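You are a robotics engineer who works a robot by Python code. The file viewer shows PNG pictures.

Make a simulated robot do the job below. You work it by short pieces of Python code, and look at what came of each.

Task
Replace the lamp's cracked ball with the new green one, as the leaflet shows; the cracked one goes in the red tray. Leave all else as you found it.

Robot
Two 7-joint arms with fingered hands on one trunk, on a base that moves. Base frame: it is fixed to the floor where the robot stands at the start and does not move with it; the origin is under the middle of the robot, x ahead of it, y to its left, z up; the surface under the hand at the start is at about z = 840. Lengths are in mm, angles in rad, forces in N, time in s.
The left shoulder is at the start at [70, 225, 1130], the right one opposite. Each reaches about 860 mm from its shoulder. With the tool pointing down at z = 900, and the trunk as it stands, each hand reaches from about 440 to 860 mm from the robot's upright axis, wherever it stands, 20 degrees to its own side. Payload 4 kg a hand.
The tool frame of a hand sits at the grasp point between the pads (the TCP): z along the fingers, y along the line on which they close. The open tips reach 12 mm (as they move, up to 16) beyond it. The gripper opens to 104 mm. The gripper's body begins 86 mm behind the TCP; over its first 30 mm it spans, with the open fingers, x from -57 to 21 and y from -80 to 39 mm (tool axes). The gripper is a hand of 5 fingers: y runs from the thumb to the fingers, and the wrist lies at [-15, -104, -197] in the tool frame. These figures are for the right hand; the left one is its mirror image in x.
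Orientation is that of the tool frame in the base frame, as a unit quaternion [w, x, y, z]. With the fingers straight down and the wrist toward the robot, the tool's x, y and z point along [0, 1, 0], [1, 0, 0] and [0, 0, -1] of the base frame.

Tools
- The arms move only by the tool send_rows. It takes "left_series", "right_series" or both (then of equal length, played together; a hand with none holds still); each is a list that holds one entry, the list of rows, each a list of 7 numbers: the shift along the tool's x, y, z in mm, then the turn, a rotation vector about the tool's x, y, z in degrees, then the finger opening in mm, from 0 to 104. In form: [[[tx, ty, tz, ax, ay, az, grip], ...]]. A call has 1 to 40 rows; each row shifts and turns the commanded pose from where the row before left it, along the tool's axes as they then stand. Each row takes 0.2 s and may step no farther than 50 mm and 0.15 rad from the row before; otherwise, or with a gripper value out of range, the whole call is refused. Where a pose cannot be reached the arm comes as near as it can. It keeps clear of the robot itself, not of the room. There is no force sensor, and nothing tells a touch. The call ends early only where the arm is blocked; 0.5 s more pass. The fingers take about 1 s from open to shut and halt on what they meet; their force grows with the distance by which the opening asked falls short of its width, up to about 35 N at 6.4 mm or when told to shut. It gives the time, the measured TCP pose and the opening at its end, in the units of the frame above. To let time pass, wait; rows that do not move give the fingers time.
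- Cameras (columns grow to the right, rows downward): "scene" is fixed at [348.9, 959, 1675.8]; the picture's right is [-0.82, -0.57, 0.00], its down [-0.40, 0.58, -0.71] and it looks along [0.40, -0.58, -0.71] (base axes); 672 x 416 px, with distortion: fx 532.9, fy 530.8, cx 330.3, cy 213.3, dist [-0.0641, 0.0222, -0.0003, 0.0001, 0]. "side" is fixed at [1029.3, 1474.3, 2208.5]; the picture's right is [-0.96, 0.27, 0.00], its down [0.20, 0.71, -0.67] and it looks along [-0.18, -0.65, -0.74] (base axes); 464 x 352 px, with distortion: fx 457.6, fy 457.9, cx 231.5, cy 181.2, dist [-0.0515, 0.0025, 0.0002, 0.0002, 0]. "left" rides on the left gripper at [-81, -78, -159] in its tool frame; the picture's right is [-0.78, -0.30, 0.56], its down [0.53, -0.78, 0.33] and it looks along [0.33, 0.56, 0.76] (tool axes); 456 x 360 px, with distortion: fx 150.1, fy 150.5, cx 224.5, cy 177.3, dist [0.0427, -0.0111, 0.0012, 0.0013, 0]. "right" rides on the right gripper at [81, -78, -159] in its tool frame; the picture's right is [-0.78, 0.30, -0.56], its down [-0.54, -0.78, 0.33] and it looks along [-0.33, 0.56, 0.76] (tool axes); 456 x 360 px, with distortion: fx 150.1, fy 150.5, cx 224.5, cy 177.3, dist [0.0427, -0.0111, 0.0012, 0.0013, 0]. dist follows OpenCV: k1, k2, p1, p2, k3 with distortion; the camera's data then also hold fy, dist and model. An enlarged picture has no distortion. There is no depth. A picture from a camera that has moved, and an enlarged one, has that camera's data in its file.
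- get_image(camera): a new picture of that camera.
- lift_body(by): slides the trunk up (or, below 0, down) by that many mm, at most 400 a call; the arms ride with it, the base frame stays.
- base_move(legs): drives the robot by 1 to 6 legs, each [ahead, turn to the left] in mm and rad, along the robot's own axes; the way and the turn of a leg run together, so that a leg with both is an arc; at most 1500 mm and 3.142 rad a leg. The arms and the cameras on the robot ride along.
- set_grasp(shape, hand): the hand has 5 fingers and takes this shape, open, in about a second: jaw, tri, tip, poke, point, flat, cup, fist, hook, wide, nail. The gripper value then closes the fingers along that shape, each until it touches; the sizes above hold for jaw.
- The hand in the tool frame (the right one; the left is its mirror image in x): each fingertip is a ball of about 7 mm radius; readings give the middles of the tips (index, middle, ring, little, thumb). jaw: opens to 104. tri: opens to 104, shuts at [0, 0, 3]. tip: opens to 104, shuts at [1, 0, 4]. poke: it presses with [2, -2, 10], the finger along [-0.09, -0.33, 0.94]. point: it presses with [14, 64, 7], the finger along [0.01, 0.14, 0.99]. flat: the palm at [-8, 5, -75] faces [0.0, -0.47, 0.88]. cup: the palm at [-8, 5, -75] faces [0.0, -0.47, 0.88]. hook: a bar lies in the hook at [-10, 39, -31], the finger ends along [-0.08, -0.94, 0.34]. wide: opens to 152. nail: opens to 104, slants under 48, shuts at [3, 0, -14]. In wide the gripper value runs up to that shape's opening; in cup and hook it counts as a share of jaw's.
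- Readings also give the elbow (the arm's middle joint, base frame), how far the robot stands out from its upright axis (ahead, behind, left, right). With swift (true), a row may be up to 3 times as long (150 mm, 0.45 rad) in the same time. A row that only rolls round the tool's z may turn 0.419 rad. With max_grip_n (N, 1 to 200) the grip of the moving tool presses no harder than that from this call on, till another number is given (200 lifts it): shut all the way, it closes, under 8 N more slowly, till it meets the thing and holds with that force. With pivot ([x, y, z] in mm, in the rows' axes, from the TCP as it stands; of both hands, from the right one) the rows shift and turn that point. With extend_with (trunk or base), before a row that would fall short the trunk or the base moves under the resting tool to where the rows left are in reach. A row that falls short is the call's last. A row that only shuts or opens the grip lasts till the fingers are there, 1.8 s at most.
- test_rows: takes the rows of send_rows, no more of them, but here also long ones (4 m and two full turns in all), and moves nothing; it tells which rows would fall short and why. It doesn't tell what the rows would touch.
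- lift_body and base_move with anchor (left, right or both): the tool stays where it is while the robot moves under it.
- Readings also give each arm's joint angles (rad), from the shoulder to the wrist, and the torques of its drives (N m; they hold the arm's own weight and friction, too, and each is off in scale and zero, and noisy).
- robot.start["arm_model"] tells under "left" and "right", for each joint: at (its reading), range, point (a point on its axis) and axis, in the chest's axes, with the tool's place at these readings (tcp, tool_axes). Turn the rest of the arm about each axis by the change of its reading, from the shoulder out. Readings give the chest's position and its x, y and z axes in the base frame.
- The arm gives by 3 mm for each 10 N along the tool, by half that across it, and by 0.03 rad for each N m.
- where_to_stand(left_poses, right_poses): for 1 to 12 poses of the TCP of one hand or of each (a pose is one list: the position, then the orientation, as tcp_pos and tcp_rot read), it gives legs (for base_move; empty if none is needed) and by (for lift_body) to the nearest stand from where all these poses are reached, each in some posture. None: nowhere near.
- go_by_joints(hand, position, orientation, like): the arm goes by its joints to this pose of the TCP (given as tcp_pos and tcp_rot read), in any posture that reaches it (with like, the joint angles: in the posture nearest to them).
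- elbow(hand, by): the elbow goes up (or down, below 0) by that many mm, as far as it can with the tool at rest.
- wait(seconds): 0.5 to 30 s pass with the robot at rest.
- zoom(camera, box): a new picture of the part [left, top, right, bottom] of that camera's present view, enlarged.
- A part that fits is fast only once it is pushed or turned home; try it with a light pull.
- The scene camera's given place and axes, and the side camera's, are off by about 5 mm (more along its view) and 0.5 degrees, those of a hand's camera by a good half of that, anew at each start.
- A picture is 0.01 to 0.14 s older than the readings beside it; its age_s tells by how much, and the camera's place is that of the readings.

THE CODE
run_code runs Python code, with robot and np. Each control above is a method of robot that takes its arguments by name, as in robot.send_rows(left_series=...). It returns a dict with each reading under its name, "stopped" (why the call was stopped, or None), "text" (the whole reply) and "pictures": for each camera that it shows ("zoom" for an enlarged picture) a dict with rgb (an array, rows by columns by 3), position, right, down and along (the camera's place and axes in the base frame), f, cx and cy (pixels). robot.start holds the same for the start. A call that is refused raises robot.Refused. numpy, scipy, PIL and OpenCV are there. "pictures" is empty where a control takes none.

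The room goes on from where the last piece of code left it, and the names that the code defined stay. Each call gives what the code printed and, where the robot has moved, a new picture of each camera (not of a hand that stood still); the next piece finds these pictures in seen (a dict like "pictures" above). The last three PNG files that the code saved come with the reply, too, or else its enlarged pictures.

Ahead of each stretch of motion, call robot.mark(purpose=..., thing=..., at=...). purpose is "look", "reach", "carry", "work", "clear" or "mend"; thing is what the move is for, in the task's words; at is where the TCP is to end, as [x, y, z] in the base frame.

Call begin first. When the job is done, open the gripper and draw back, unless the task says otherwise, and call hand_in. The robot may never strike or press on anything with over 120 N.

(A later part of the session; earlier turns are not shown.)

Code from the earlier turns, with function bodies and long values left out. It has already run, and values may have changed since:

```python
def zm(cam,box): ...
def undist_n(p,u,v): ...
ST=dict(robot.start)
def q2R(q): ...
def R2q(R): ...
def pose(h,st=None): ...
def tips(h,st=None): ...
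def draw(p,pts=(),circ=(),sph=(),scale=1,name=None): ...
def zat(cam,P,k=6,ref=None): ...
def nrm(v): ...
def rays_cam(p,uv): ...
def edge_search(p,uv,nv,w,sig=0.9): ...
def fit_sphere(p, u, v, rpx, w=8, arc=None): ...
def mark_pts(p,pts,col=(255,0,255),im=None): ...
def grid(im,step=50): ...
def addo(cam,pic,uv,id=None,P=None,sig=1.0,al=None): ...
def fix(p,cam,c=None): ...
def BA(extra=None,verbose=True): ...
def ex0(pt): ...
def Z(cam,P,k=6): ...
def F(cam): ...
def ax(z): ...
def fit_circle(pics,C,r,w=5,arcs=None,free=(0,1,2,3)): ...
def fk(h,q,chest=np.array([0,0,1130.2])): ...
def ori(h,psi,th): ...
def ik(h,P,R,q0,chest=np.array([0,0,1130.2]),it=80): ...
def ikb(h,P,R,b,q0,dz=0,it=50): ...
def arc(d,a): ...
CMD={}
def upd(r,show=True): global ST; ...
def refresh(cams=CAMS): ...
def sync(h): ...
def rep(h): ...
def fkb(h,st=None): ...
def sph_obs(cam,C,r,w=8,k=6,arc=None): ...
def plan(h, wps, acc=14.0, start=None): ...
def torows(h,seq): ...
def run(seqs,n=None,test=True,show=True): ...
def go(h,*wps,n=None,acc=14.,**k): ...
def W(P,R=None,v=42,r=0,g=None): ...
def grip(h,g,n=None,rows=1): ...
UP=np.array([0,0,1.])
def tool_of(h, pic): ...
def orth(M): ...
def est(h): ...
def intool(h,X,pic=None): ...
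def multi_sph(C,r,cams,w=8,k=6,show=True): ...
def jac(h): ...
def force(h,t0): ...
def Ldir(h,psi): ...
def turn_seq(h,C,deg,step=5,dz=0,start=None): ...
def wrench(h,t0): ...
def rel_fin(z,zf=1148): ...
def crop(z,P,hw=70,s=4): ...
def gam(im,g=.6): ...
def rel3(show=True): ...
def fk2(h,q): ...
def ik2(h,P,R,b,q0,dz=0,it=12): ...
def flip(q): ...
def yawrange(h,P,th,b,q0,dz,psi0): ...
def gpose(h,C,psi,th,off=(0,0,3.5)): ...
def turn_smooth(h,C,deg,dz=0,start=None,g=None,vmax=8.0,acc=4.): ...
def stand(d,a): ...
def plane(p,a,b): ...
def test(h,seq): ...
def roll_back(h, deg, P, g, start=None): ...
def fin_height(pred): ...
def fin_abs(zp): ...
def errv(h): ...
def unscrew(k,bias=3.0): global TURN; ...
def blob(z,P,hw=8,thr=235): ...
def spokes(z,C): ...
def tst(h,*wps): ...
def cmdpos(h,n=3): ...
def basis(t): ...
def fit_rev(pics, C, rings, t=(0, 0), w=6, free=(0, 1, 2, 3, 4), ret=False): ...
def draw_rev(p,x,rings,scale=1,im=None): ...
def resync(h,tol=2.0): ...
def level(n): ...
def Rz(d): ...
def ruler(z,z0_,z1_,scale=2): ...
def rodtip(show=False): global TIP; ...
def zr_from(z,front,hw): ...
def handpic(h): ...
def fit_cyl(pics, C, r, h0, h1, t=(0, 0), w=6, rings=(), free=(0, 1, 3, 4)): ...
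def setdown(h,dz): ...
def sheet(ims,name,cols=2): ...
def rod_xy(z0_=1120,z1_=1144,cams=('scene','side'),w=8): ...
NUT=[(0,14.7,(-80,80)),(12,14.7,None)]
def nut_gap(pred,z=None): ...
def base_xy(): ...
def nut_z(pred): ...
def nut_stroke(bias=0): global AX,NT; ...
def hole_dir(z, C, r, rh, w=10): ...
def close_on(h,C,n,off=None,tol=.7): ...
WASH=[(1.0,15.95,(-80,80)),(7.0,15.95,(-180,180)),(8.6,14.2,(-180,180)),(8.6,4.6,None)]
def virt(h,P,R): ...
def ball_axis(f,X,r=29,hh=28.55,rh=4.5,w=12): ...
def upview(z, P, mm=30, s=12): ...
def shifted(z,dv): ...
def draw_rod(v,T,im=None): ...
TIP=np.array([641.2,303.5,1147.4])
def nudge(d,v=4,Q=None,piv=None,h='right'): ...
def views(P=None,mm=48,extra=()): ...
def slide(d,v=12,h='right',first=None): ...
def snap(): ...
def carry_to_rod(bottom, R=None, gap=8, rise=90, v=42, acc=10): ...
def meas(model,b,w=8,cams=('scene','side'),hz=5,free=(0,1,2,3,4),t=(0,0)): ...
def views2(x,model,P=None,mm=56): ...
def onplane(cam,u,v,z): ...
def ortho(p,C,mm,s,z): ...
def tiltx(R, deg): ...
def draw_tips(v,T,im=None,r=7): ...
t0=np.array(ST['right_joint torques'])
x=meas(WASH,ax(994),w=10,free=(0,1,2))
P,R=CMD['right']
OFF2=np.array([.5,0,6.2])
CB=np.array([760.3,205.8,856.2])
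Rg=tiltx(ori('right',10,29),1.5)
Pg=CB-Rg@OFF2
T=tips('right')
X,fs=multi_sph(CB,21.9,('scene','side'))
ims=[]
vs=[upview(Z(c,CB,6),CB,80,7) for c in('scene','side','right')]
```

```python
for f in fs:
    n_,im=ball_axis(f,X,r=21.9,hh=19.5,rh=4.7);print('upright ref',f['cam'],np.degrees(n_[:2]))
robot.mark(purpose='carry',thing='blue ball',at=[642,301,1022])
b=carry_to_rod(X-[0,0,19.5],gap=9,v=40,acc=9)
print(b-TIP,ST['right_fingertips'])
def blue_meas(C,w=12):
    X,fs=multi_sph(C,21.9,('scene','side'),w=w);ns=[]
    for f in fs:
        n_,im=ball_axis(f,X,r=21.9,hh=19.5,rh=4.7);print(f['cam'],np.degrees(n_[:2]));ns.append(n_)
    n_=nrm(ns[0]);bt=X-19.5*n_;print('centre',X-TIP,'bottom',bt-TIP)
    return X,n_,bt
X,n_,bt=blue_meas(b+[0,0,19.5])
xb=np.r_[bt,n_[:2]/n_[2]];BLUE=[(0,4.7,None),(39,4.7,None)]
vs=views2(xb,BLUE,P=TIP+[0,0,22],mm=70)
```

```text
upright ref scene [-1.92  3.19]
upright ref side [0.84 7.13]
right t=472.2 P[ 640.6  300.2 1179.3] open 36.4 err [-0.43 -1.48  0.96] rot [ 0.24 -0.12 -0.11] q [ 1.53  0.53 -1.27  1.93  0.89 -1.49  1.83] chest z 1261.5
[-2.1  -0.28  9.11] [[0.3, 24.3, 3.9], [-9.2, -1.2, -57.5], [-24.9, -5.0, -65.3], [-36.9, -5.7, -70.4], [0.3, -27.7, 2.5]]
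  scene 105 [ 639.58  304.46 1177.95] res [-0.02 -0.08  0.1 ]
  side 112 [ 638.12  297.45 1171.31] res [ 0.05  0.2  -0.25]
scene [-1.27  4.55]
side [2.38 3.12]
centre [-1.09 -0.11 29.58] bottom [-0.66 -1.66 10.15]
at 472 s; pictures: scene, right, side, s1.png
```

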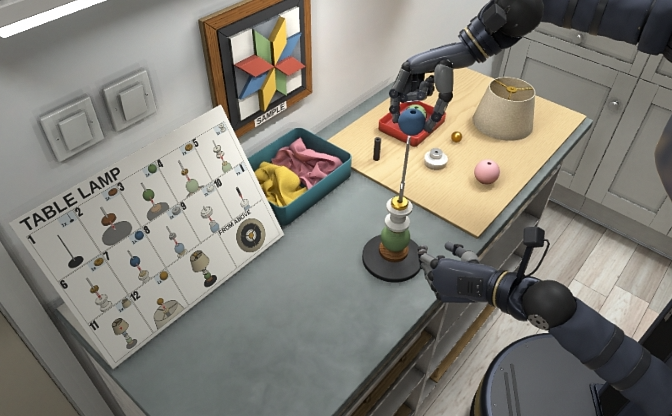

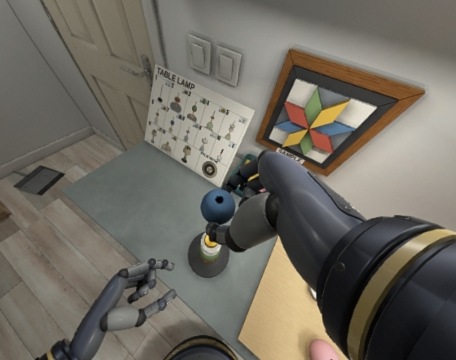

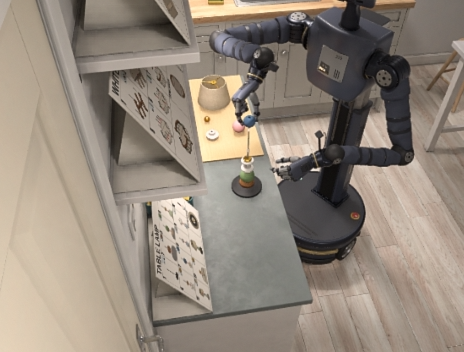

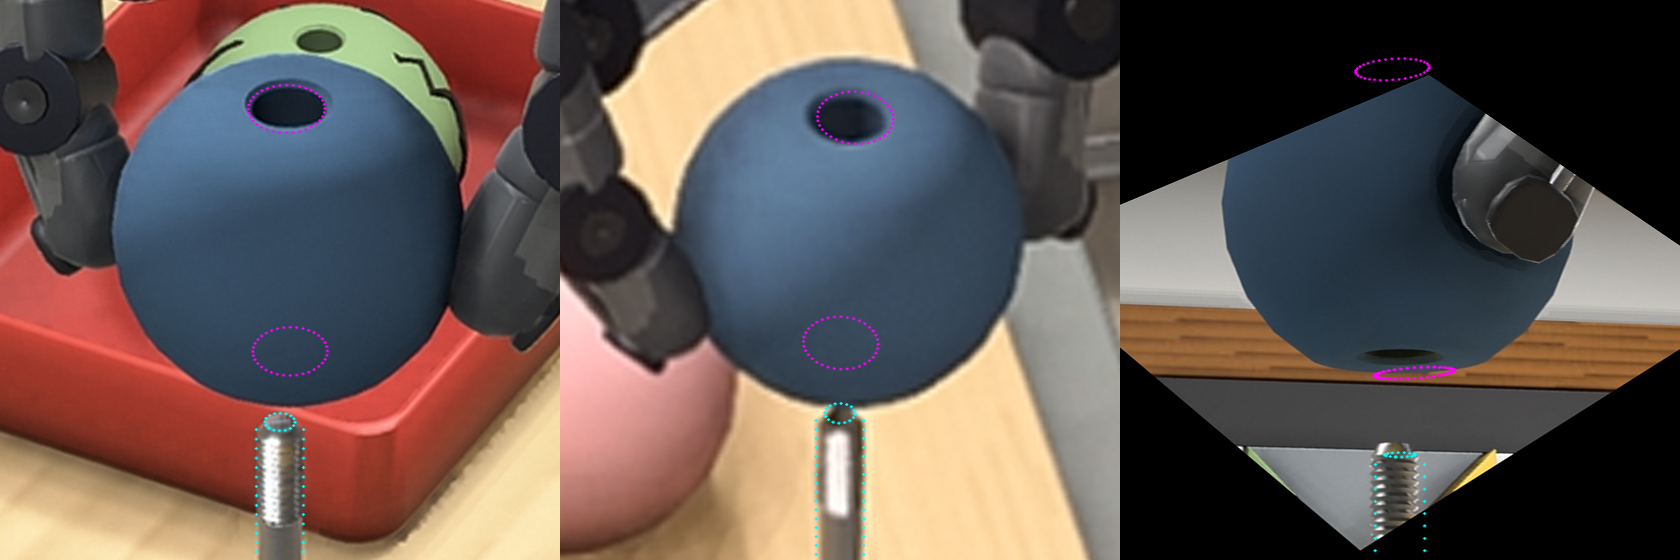

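```python
P,R=CMD['right'];t0=np.array(ST['right_joint torques']);d=np.array([1.1,.7,0])
go('right',W(P+d+[0,0,-6],R,v=4,r=2),W(P+d+[0,0,-18],R,v=4,r=3),W(P+d+[0,0,-100],R,v=16),acc=6,show=False)
print(errv('right'),force('right',t0)[0])
refresh();X,fs=multi_sph(ax(1077),21.9,('scene','side'),w=12);print(X-ax(0),rod_xy(1110,1144)[:2],base_xy())
vs=[upview(Z(c,ax(1072),6),ax(1072),80,7) for c in('scene','side','left')]
sheet([v['rgb'] for v in vs],'s1.png',3)
```

```text
[ 1.43 -0.67 -0.14] [-1.97 -3.64  1.7 ]
  scene 107 [ 642.02  306.31 1077.33] res [-0.01 -0.07  0.07]
  side 100 [ 640.49  299.89 1070.68] res [ 0.02  0.17 -0.18]
[   1.2     2.04 1076.5 ] (array([641.23, 303.62]), np.float64(0.77)) [641.14 303.98]
at 475 s; pictures: scene, right, side, s1.png
```

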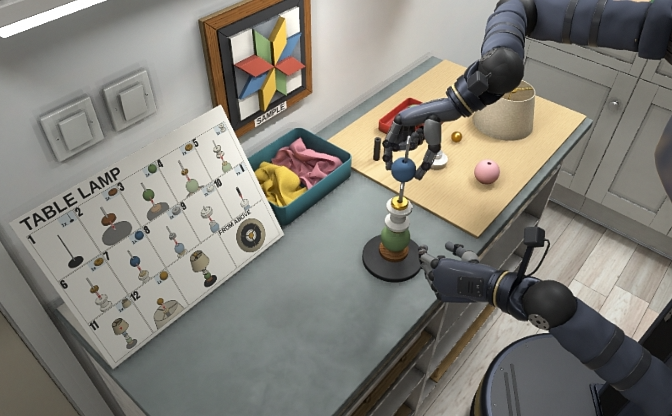

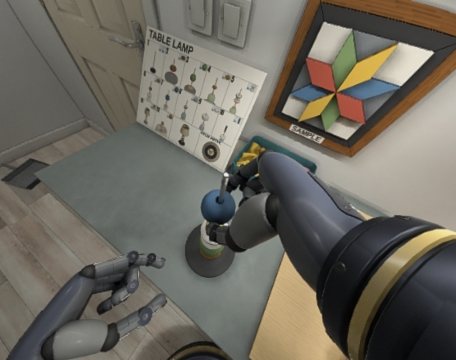

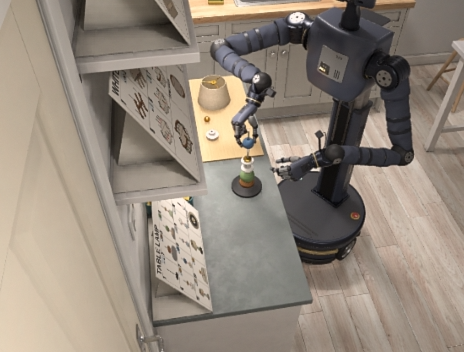

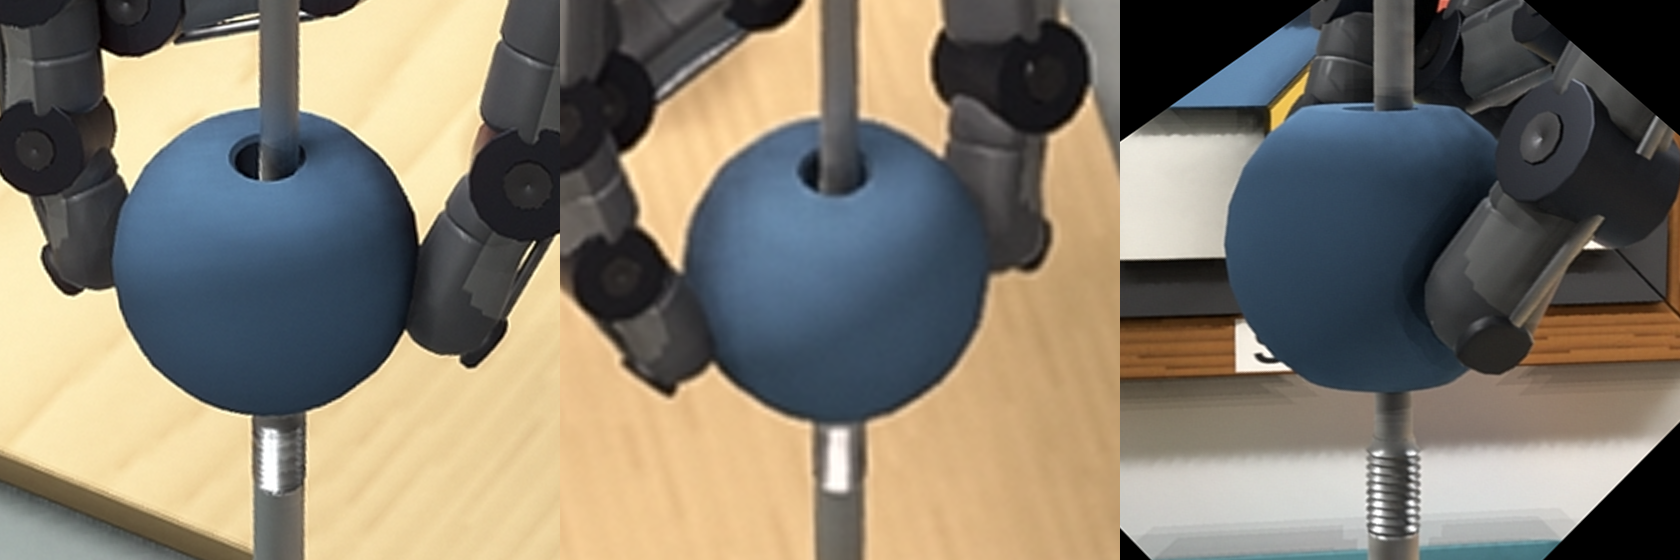

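```python
P,R=CMD['right'];t0=np.array(ST['right_joint torques']);d=np.array([-1.2,-1.8,0])
go('right',W(P+d+[0,0,-4],R,v=4,r=2),W(P+d+[0,0,-20],R,v=5,r=3),W(P+d+[0,0,-52],R,v=9,r=2),W(P+d+[0,0,-58],R,v=3),acc=6,show=False)
print(errv('right'),force('right',t0)[0])
refresh();X,fs=multi_sph(ax(1018.8),21.9,('scene','side'),w=12);print(X-ax(0),rod_xy(1100,1144)[:2],base_xy())
b=np.array([707.8,-14.3,867.6])
for cams in (('side',),('left',),('scene',),('side','left')):
    zz=[Z(c,b+[0,0,4],6) for c in cams];xn=fit_rev(zz,b,NUT,w=8,free=(0,1) if len(cams)==1 else (0,1,2));print(cams,xn[:3],fit_rev.q)
vs=[upview(Z(c,ax(1020),6),ax(1020),80,7) for c in('scene','side','left')]
v2=[upview(Z(c,b,6),b,80,7) for c in('scene','side','left')]
sheet([v['rgb'] for v in vs]+[draw_rev(v,xn,NUT) for v in v2],'s1.png',3)
```

```text
[ 1.1  -0.09  0.84] [-3.41 -4.95  0.66]
  scene 102 [ 639.83  306.07 1021.06] res [-0.   -0.05  0.05]
  side 88 [ 638.76  299.05 1013.57] res [ 0.01  0.13 -0.13]
[  -0.62    0.94 1019.33] (array([641.14, 303.74]), np.float64(0.8865979381443299)) [641.14 303.98]
('side',) [707.08 -11.87 867.6 ] 0.632183908045977
('left',) [709.73 -14.68 867.6 ] 0.6494252873563219
('scene',) [707.44 -14.37 867.6 ] 0.6463414634146342
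('side', 'left') [707.05 -10.98 869.73] 0.5114942528735632
at 477 s; pictures: scene, right, side, s1.png
```

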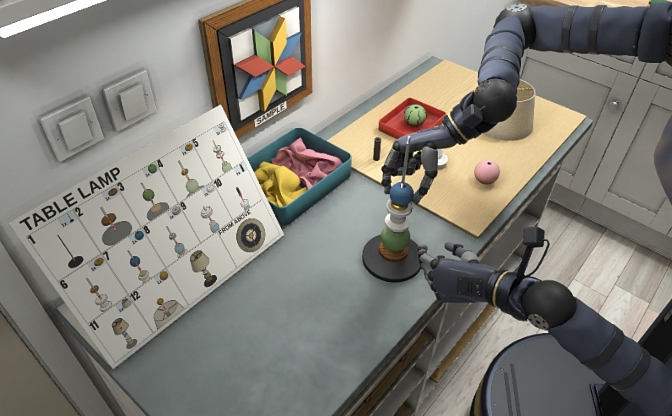

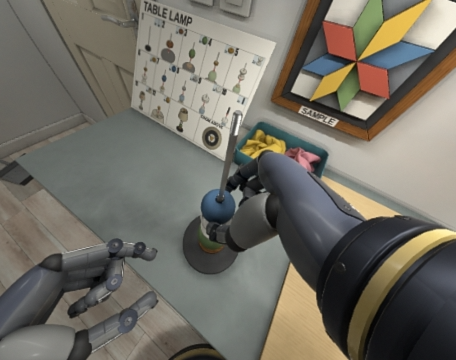

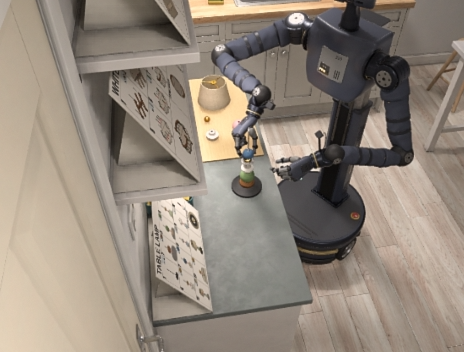

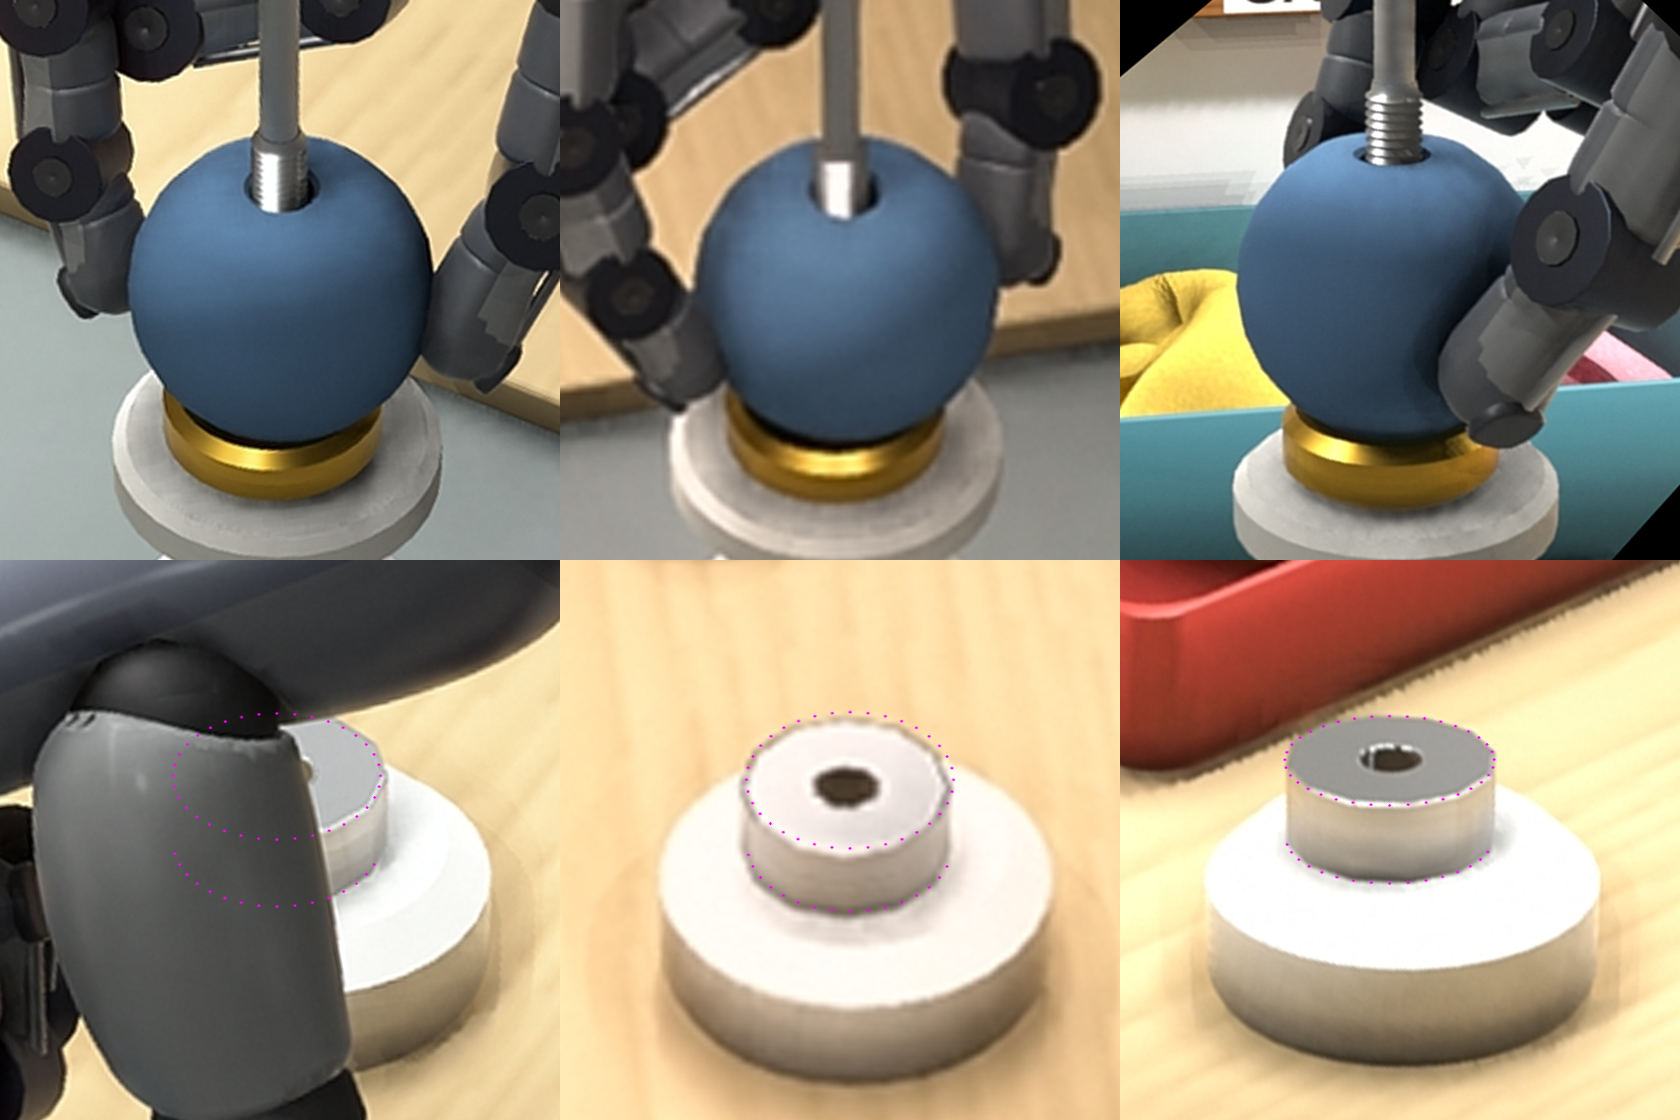

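```python
resync('right')
P,R=CMD['right']
robot.mark(purpose='clear',thing='blue ball',at=list(P+Ldir('right',10)*45+UP*15))
run({'right':[(P,R,66)]},test=False,show=False)
CN=np.array([707.6,-14.0,874.6]);Rg=tiltx(ori('right',10,26),1.5);Pg=CN-Rg@OFF2
robot.mark(purpose='reach',thing='nut',at=list(Pg))
go('right',W(P+Ldir('right',10)*50+UP*10,R,v=20,r=24,g=66),W(Pg-Rg[:,2]*70,Rg,v=42,r=35,g=48),W(Pg+UP*14,Rg,v=14,r=4),W(Pg+UP*3,Rg,v=6),acc=12)
refresh()
zz=[Z(c,b+[0,0,4],6) for c in ('scene','side')];xn=fit_rev(zz,b,NUT,w=8,free=(0,1,2));print(xn[:3],fit_rev.q)
T=tips('right');print('index',T[0]+Rg[:,2]*2,'thumb',T[4]+Rg[:,2]*2,'pinch',est('right')+Rg@OFF2)
vs=[upview(Z(c,CN,6),CN,80,7) for c in('scene','side','left')]
sheet([draw_tips(v,T[[0,4]]+Rg[:,2]*2,draw_rev(v,xn,NUT)) for v in vs],'s1.png',3)
X,fs=multi_sph(ax(1018.8),21.9,('scene','side'),w=8);print(X-ax(0))
```

```text
right t=482.5 P[706.6 -16.6 882.6] open 47.7 err [-1.41  0.54 -0.35] rot [ 0.02  0.16 -0.24] q [ 0.87  1.39 -1.53  2.    0.27 -0.5   1.87] chest z 1263.0
[707.42 -13.87 867.92] 0.5488505747126436
index [735.61  -8.8  878.31] thumb [674.52 -19.9  876.9 ] pinch [706.77 -13.95 876.99]
  scene 103 [ 639.98  305.65 1020.07] res [-0.   -0.05  0.05]
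  side 91 [ 639.08  300.22 1014.24] res [ 0.01  0.12 -0.12]
[  -0.68    0.98 1018.82]
at 483 s; pictures: scene, right, side, s1.png
```

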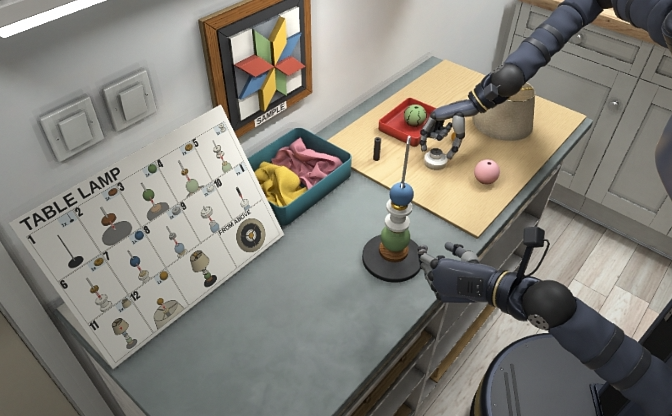

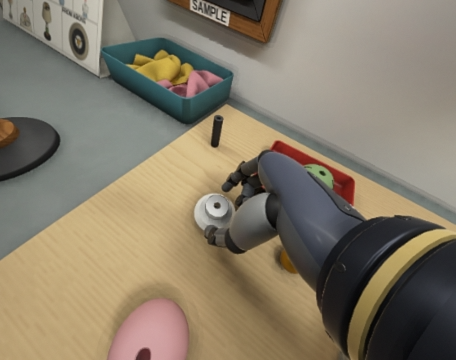

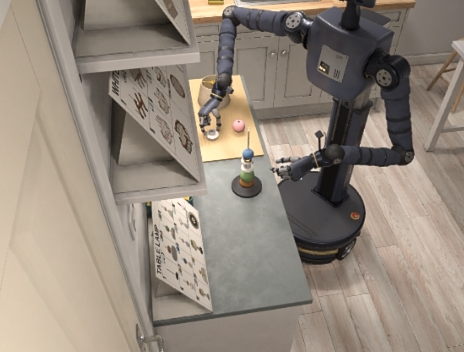

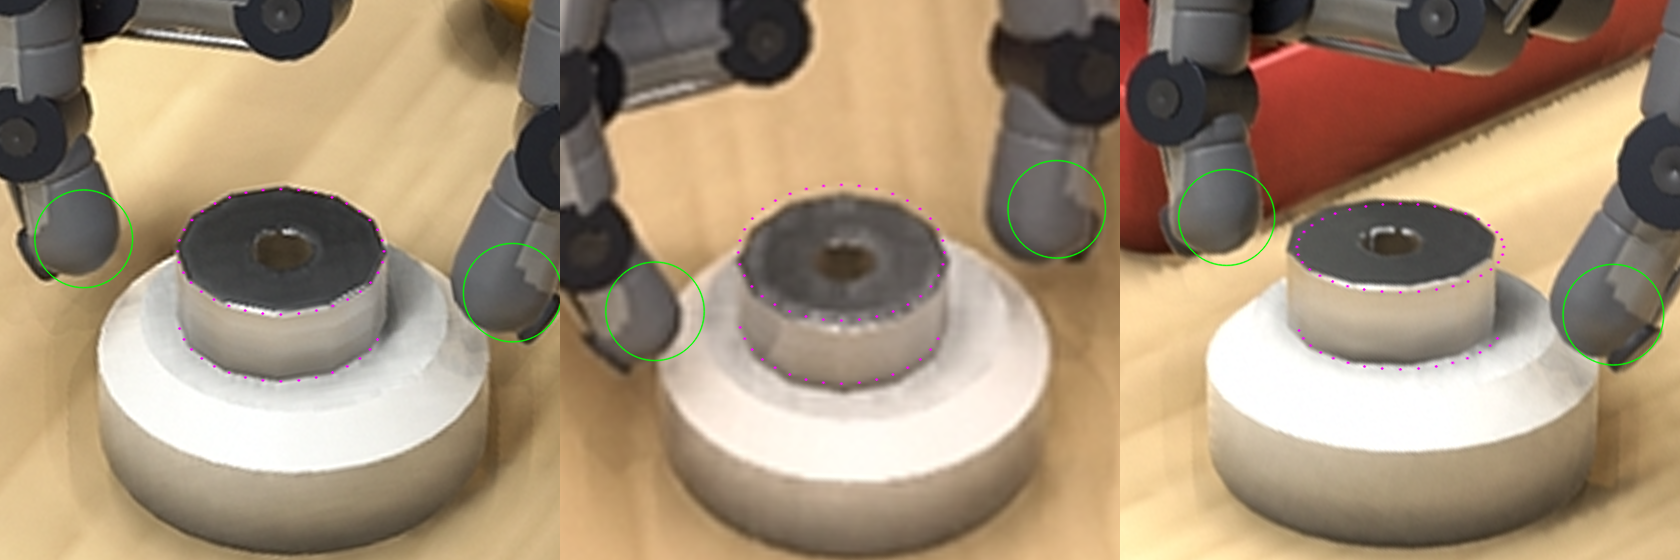

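```python
P,R=CMD['right'];d=np.array([.4,.5,-2.8])
run({'right':[(P+d*.6,R,48),(P+d,R,48),(P+d,R,0)]},n=10,test=False)
refresh();print(ST['right_fingertips'])
zz=[Z(c,b+[0,0,4],6) for c in ('scene','side')];xn=fit_rev(zz,xn[:3],NUT,w=8);print(xn[:3],np.degrees(xn[3:]),fit_rev.q)
T=tips('right');print('index',T[0]+Rg[:,2]*2,'thumb',T[4]+Rg[:,2]*2,'pinch',est('right')+Rg@OFF2)
vs=[upview(Z(c,CN,6),CN,70,8) for c in('scene','side','left')]
sheet([draw_rev(v,xn,NUT) for v in vs],'s1.png',3)
# reach test of the turn at the heights to come
for z in (1165,1120,1080,1052):
    Ph,Rh=ax(z)-Rg@OFF2,Rg
    s=plan('right',[W(P+[0,0,200],R,v=140),W(Ph,Rh,v=140)],acc=200)
    s+=turn_smooth('right',ax(z),112,g=0,start=(Ph,Rh),vmax=20,acc=20)
    print(z,len(s),test('right',s))
```

```text
right t=484.7 P[706.5 -16.8 882.1] open 29.2 err [-1.91 -0.16  1.95] rot [ 0.03  0.   -0.27] q [ 0.87  1.39 -1.53  2.    0.27 -0.49  1.88] chest z 1263.0
[[0.0, 20.0, 4.2], [-8.3, -2.9, -50.9], [-25.3, -6.7, -59.2], [-35.7, -8.2, -64.9], [0.4, -22.7, 2.6]]
[705.72 -10.95 870.42] [ 0.64 -1.08] 0.5890804597701149
index [725.89 -10.72 877.05] thumb [683.83 -18.27 877.55] pinch [706.21 -13.99 876.39]
1165 12 every row is in reach
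1120 12 every row is in reach
1080 12 every row is in reach
1052 12 every row is in reach
at 485 s; pictures: scene, right, side, s1.png
```

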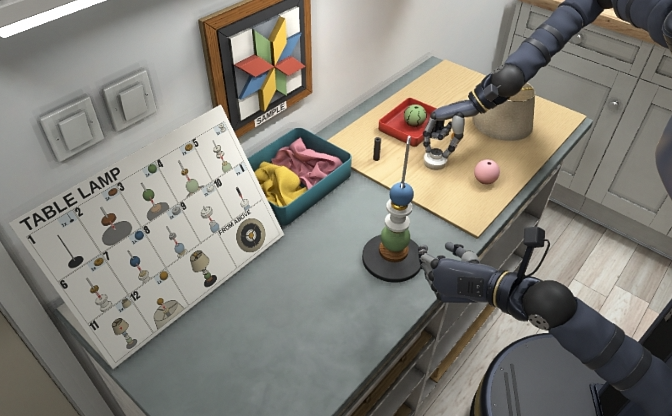

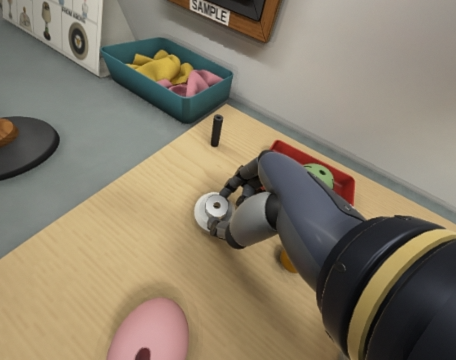

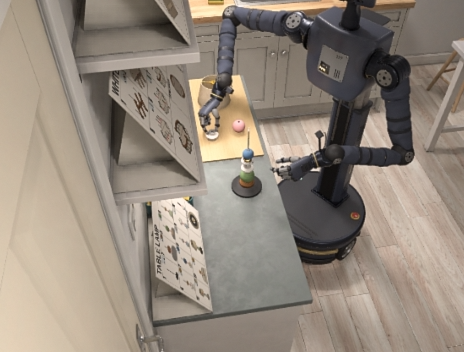

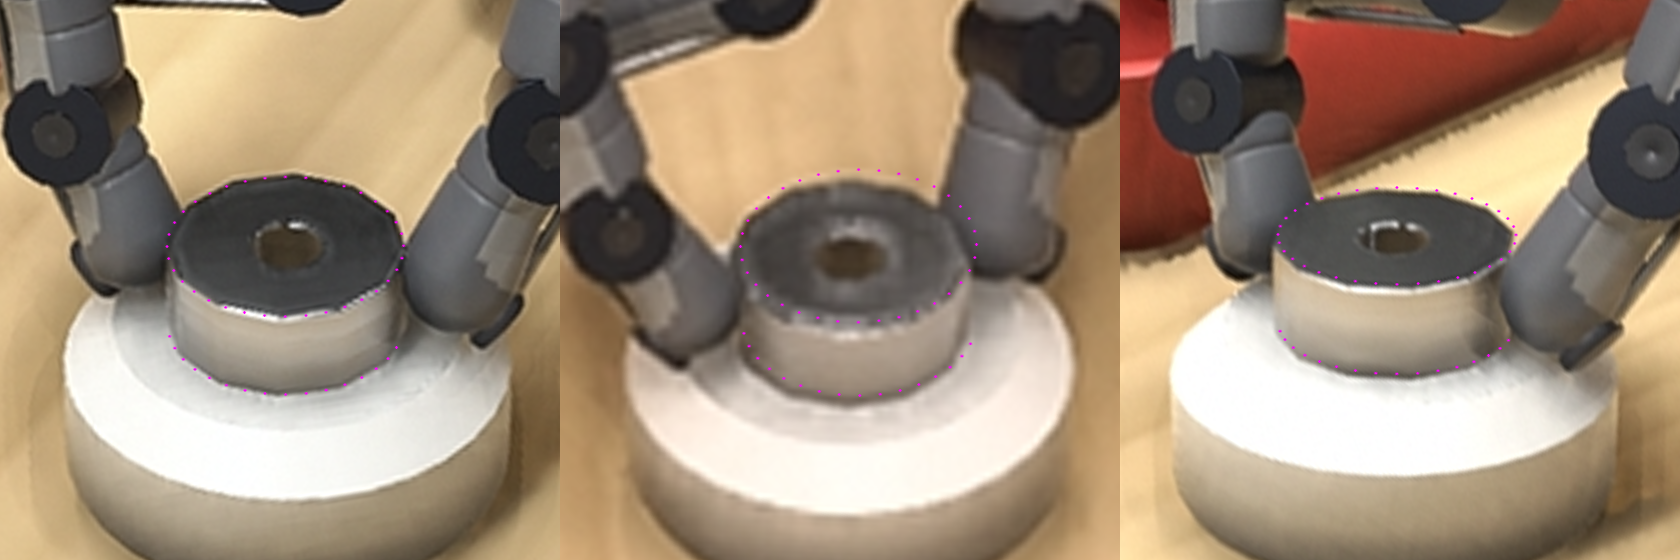

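```python
robot.mark(purpose='carry',thing='nut',at=[641,301,1056])
b=carry_to_rod([706.7,-13.6,868.1],gap=8,v=42,acc=10)
print(b-TIP,ST['right_fingertips'])
x=meas(NUT,b,w=14);x=meas(NUT,x[:3],w=6)
def views3(x,model,rh=3.6,P=None,mm=56,T=None):
    T=TIP if T is None else T;P=T+[0,0,8] if P is None else P
    vs=[upview(Z(c,P,6),P,mm,560/mm) for c in('scene','side','left')]
    sheet([draw_rod(v,T,draw_rev(v,x,model+([(0,rh,None)] if v['cam']=='left' else []))) for v in vs],'s1.png',3);return vs
vs=views3(x,NUT)
```

```text
right t=488.5 P[ 639.8  300.3 1169.2] open 27.9 err [ 0.18 -0.67  0.16] rot [-0.13 -0.01 -0.27] q [ 1.61  0.51 -1.37  1.91  0.94 -1.48  1.85] chest z 1257.9
[-0.83  0.12  8.16] [[0.4, 19.1, 3.2], [-8.4, -3.5, -56.9], [-25.3, -4.3, -63.6], [-35.8, -5.6, -70.0], [0.0, -20.0, 1.3]]
part [-0.69  2.68  9.7 ] tilt [-3.58  0.56] q 0.59
part [-0.65  2.65  9.61] tilt [-3.4   0.19] q 0.55
at 489 s; pictures: scene, right, side, s1.png
```

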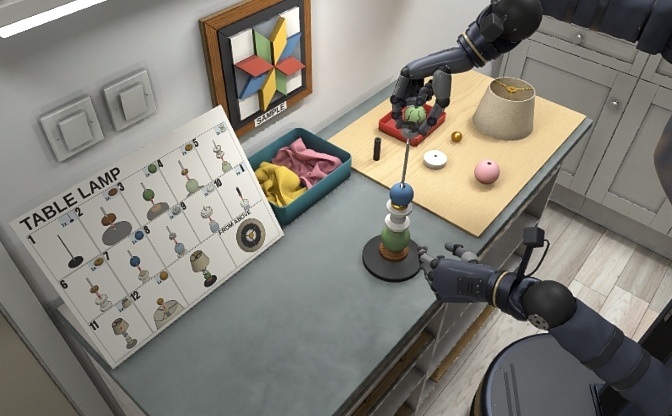

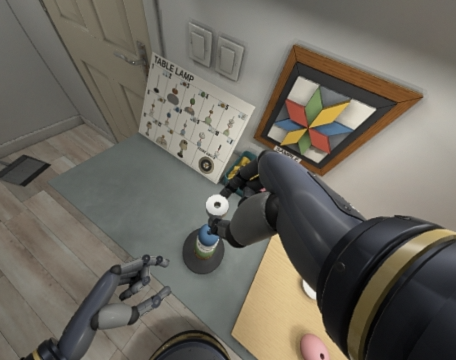

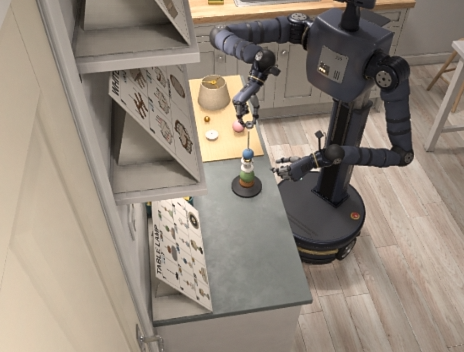

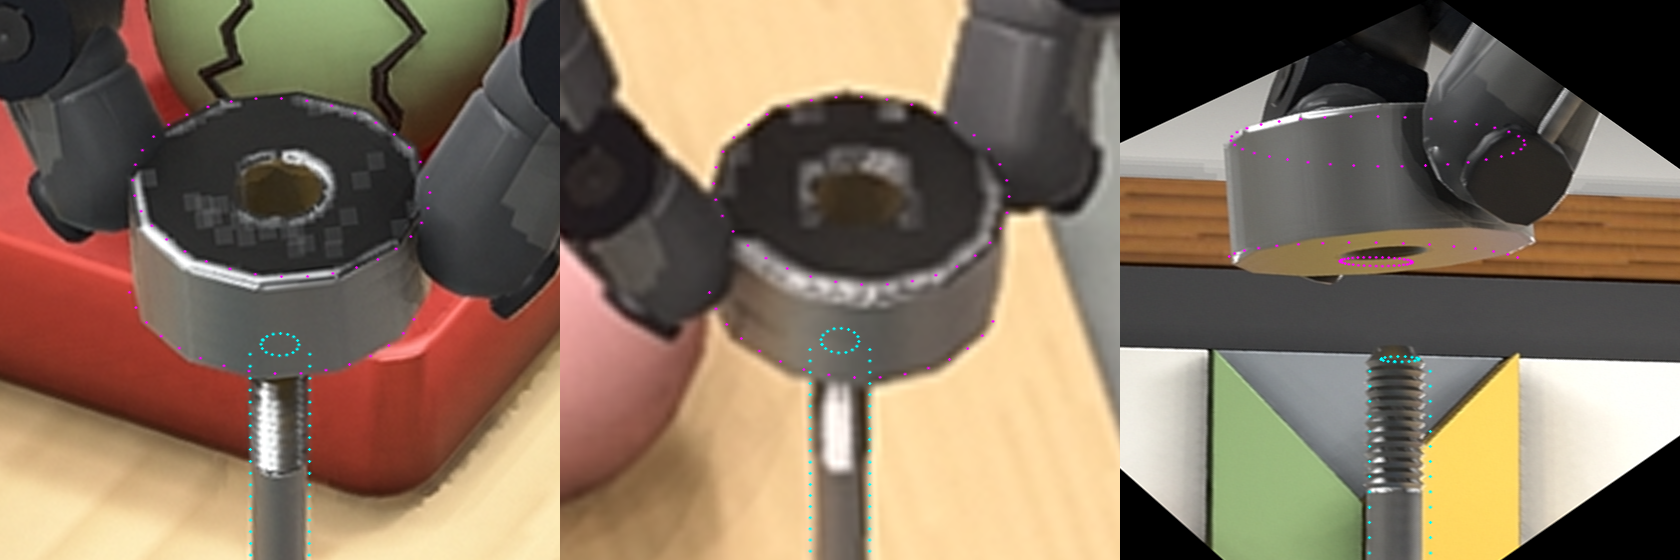

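```python
zl=Z('left',x[:3]+[0,0,5],6)
NL=[(0.3,14.7,None),(0,4.2,None),(11.6,14.7,(-85,0))]
xl=fit_rev([zl],x[:3]+[0,-.5,1],NL,t=np.radians([-3,3]),w=8);print(xl[:3]-TIP,np.degrees(xl[3:]),fit_rev.q)
zz=[Z(c,x[:3]+[0,0,5],6) for c in('scene','side')]
NS=[(0.3,14.8,(-80,80)),(11.6,14.8,None),(12,4.0,None)]
xs=fit_rev(zz,x[:3],NS,t=x[3:],w=5);print(xs[:3]-TIP,np.degrees(xs[3:]),fit_rev.q)
zr=Z('right',x[:3]+[0,0,5],6)
xr=fit_rev([zr],x[:3]+[0,1,0],[(12,14.5,None),(12,4.0,None)],t=x[3:],w=14);print(xr[:3]-TIP,np.degrees(xr[3:]),fit_rev.q)
sheet([draw_rev(upview(zl,x[:3]+[0,0,5],44,13),xl,NL),draw_rev(upview(zz[0],x[:3]+[0,0,5],44,13),xs,NS),draw_rev(upview(zr,x[:3]+[0,0,5],44,13),xr,[(12,14.5,None),(12,4.0,None)])],'s1.png',3)
```

```text
[-4.69  2.91  9.57] [-1.73  5.32] 0.6567164179104478
[0.2  1.98 8.84] [-7.43  0.01] 0.47950089126559714
[0.74 2.33 7.67] [1.36 8.11] 0.4482758620689655
at 489 s; pictures: s1.png
```

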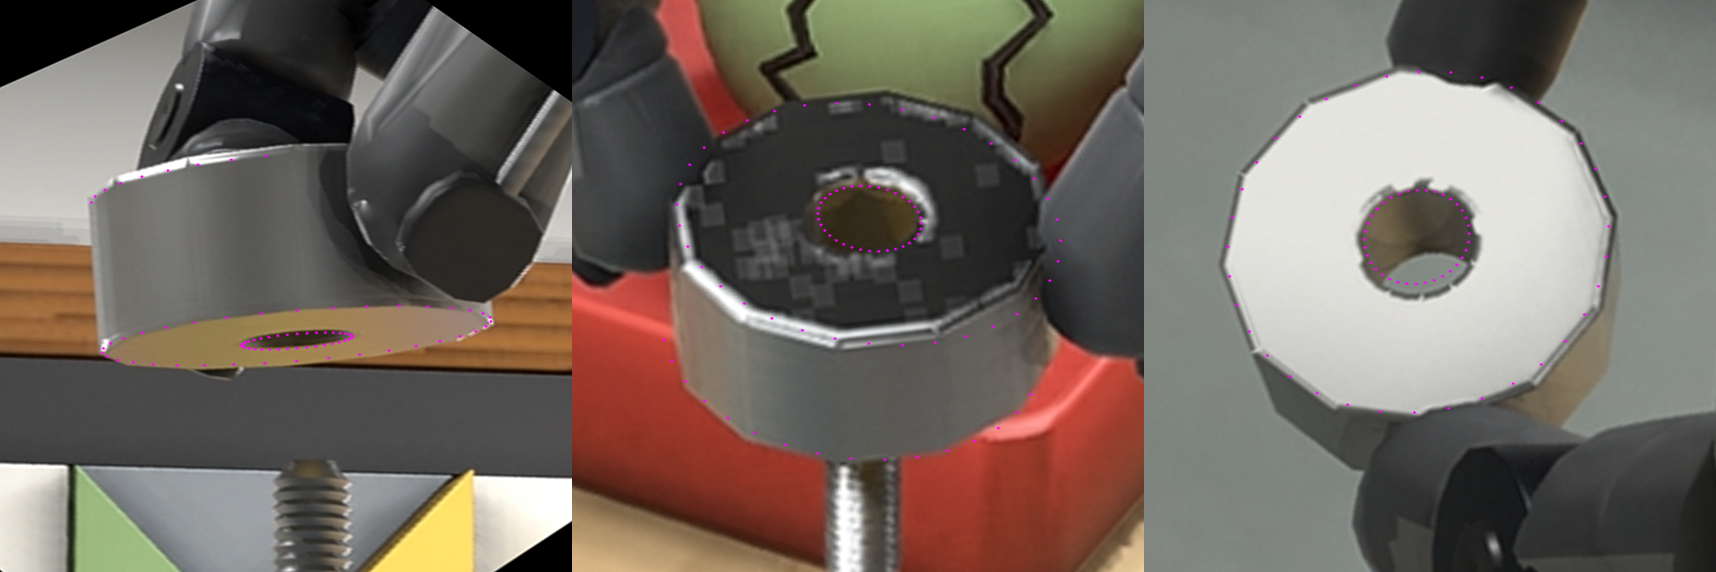

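```python
NS=[(0.3,14.75,(-80,80)),(11.7,14.75,None)]
xs=fit_rev(zz,x[:3],NS,t=xl[3:],w=6,free=(0,1,2));print(xs[:3]-TIP,fit_rev.q)
d=TIP+[0,0,3.2]-xs[:3];d[1]=(d[1]-1.3)/2 if abs(d[1]+1.3)>.5 else d[1];print(d)
nudge(d,Q=level(basis(xl[3:])[2]),piv=xs[:3],v=7)
refresh()
def nut_meas(b):
    zl=Z('left',b+[0,0,5],6);xl=fit_rev([zl],b+[-1,0,.5],NL,w=12);xl=fit_rev([zl],xl[:3],NL,t=xl[3:],w=5);q=fit_rev.q
    zz=[Z(c,b+[0,0,5],6) for c in('scene','side')]
    xs=fit_rev(zz,b,NS,t=xl[3:],w=8,free=(0,1,2));print('left',xl[:3]-ax(b[2]),np.degrees(xl[3:]),q,'fixed',xs[:3]-ax(0),fit_rev.q);return xs
x=nut_meas(TIP+[0,0,3.2]);vs=views3(x,NUT,rh=4.2)
```

```text
[-0.56  1.64  9.22] 0.6320474777448071
[ 0.56 -1.64 -6.02]
  err [ 0.41 -0.66 -0.08]
left [-6.84  1.99 -0.77] [ 1.25 -0.03] 0.8319672131147541 fixed [   0.16   -0.54 1149.44] 0.6539589442815249
at 490 s; pictures: scene, right, side, s1.png
```

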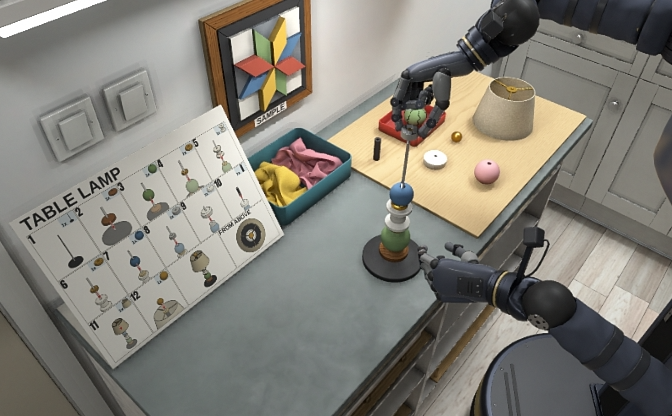

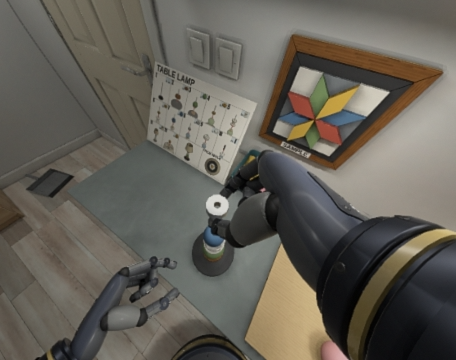

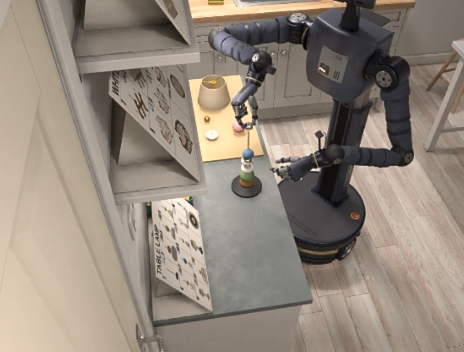

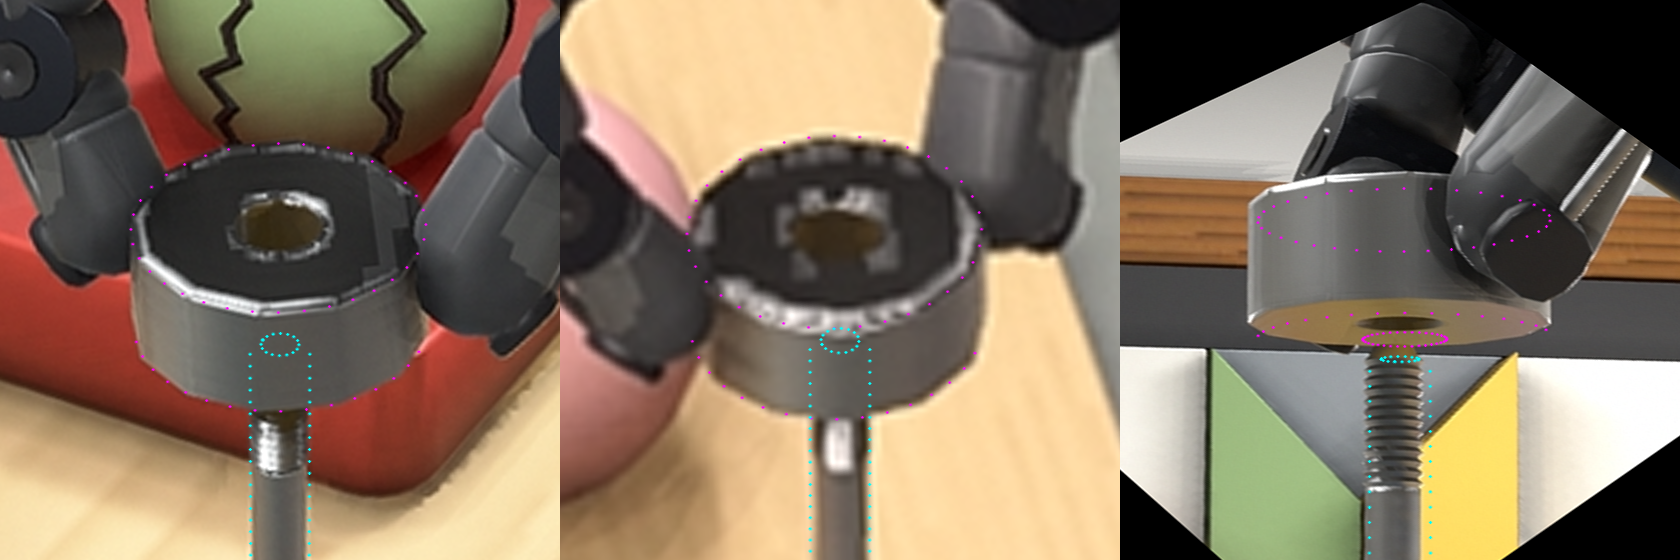

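```python
P,R=CMD['right'];t0=np.array(ST['right_joint torques'])
go('right',W(P+[-.1,.4,-14],R,v=3.5),acc=6,show=False)
print(errv('right'),force('right',t0)[0])
refresh();x=nut_meas(ax(1135.4))
P,R=CMD['right']
s=turn_smooth('right',ax(1135),110,dz=-78,g=0,vmax=7.6,acc=3.8)
s2=s+plan('right',[W(s[-1][0]-UP*16,s[-1][1],v=16)],start=s[-1][:2],acc=50)
s2=s2+turn_smooth('right',ax(1044),-150,g=0,vmax=15,acc=15,start=s2[-1][:2])
print(len(s),len(s2),test('right',s2))
vs=views3(x,NUT,rh=4.2,P=ax(1140))
```

```text
[ 0.44 -1.47 -1.72] [ 1.11  2.69 -1.68]
left [-15.31   3.23  -1.39] [-0.18  0.88] 0.5261044176706827 fixed [   0.13   -1.33 1134.35] 0.5929203539823009
16 28 every row is in reach
at 491 s; pictures: scene, right, side, s1.png
```

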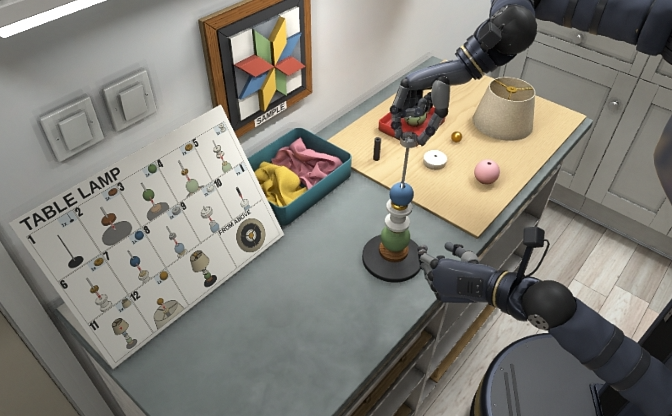

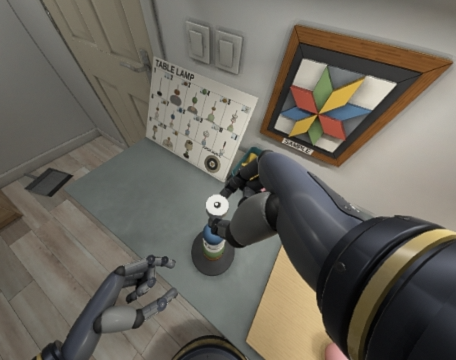

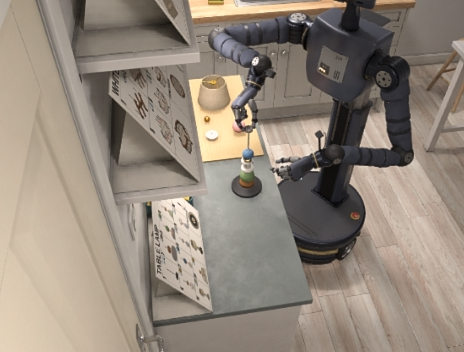

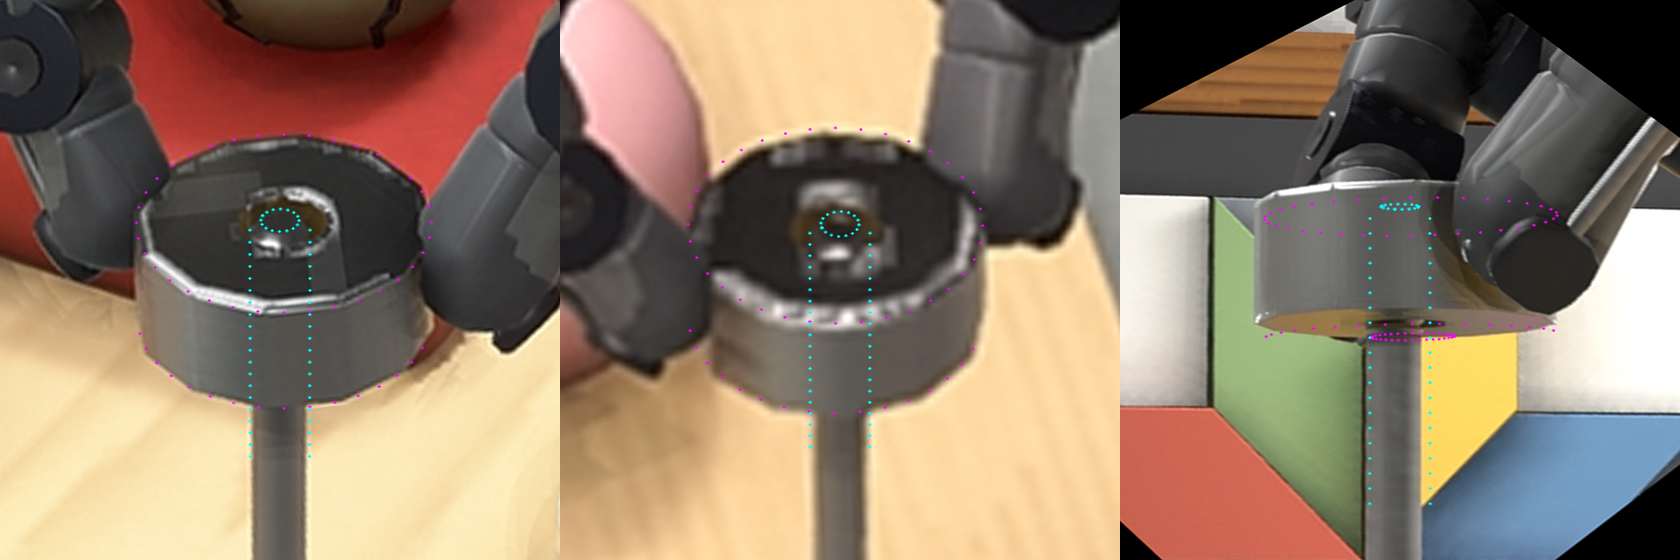

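```python
t0=np.array(ST['right_joint torques'])
s=turn_smooth('right',ax(1135),110,dz=-78,g=0,vmax=7.6,acc=3.8)
s=[(p+np.array([1.0,.6,0])*min(1,(j+1)/len(s)),r,g) for j,(p,r,g) in enumerate(s)]
run({'right':s})
refresh();print(rod_xy(1110,1144,cams=('scene','left'),w=14)[:2],base_xy())
x=nut_meas(ax(1057))
vs=[upview(Z(c,ax(1055),6),ax(1055),56,10) for c in('scene','side','left')]
sheet([draw_rev(v,x,NUT) for v in vs],'s1.png',3)
```

```text
right t=494.9 P[ 646.8  305.9 1069.5] open 26.9 err [-0.27  0.82 -1.11] rot [-0.05  0.09 -0.23] q [ 1.46 -0.01 -1.22  0.35  2.02 -1.79 -0.96] chest z 1259.0
(array([640.91, 304.15]), np.float64(0.494949494949495)) [641.15 303.98]
left [-3.79  1.27  2.04] [0.22 2.13] 0.6697247706422018 fixed [   0.83    2.41 1060.16] 0.408
at 495 s; pictures: scene, right, side, s1.png
```

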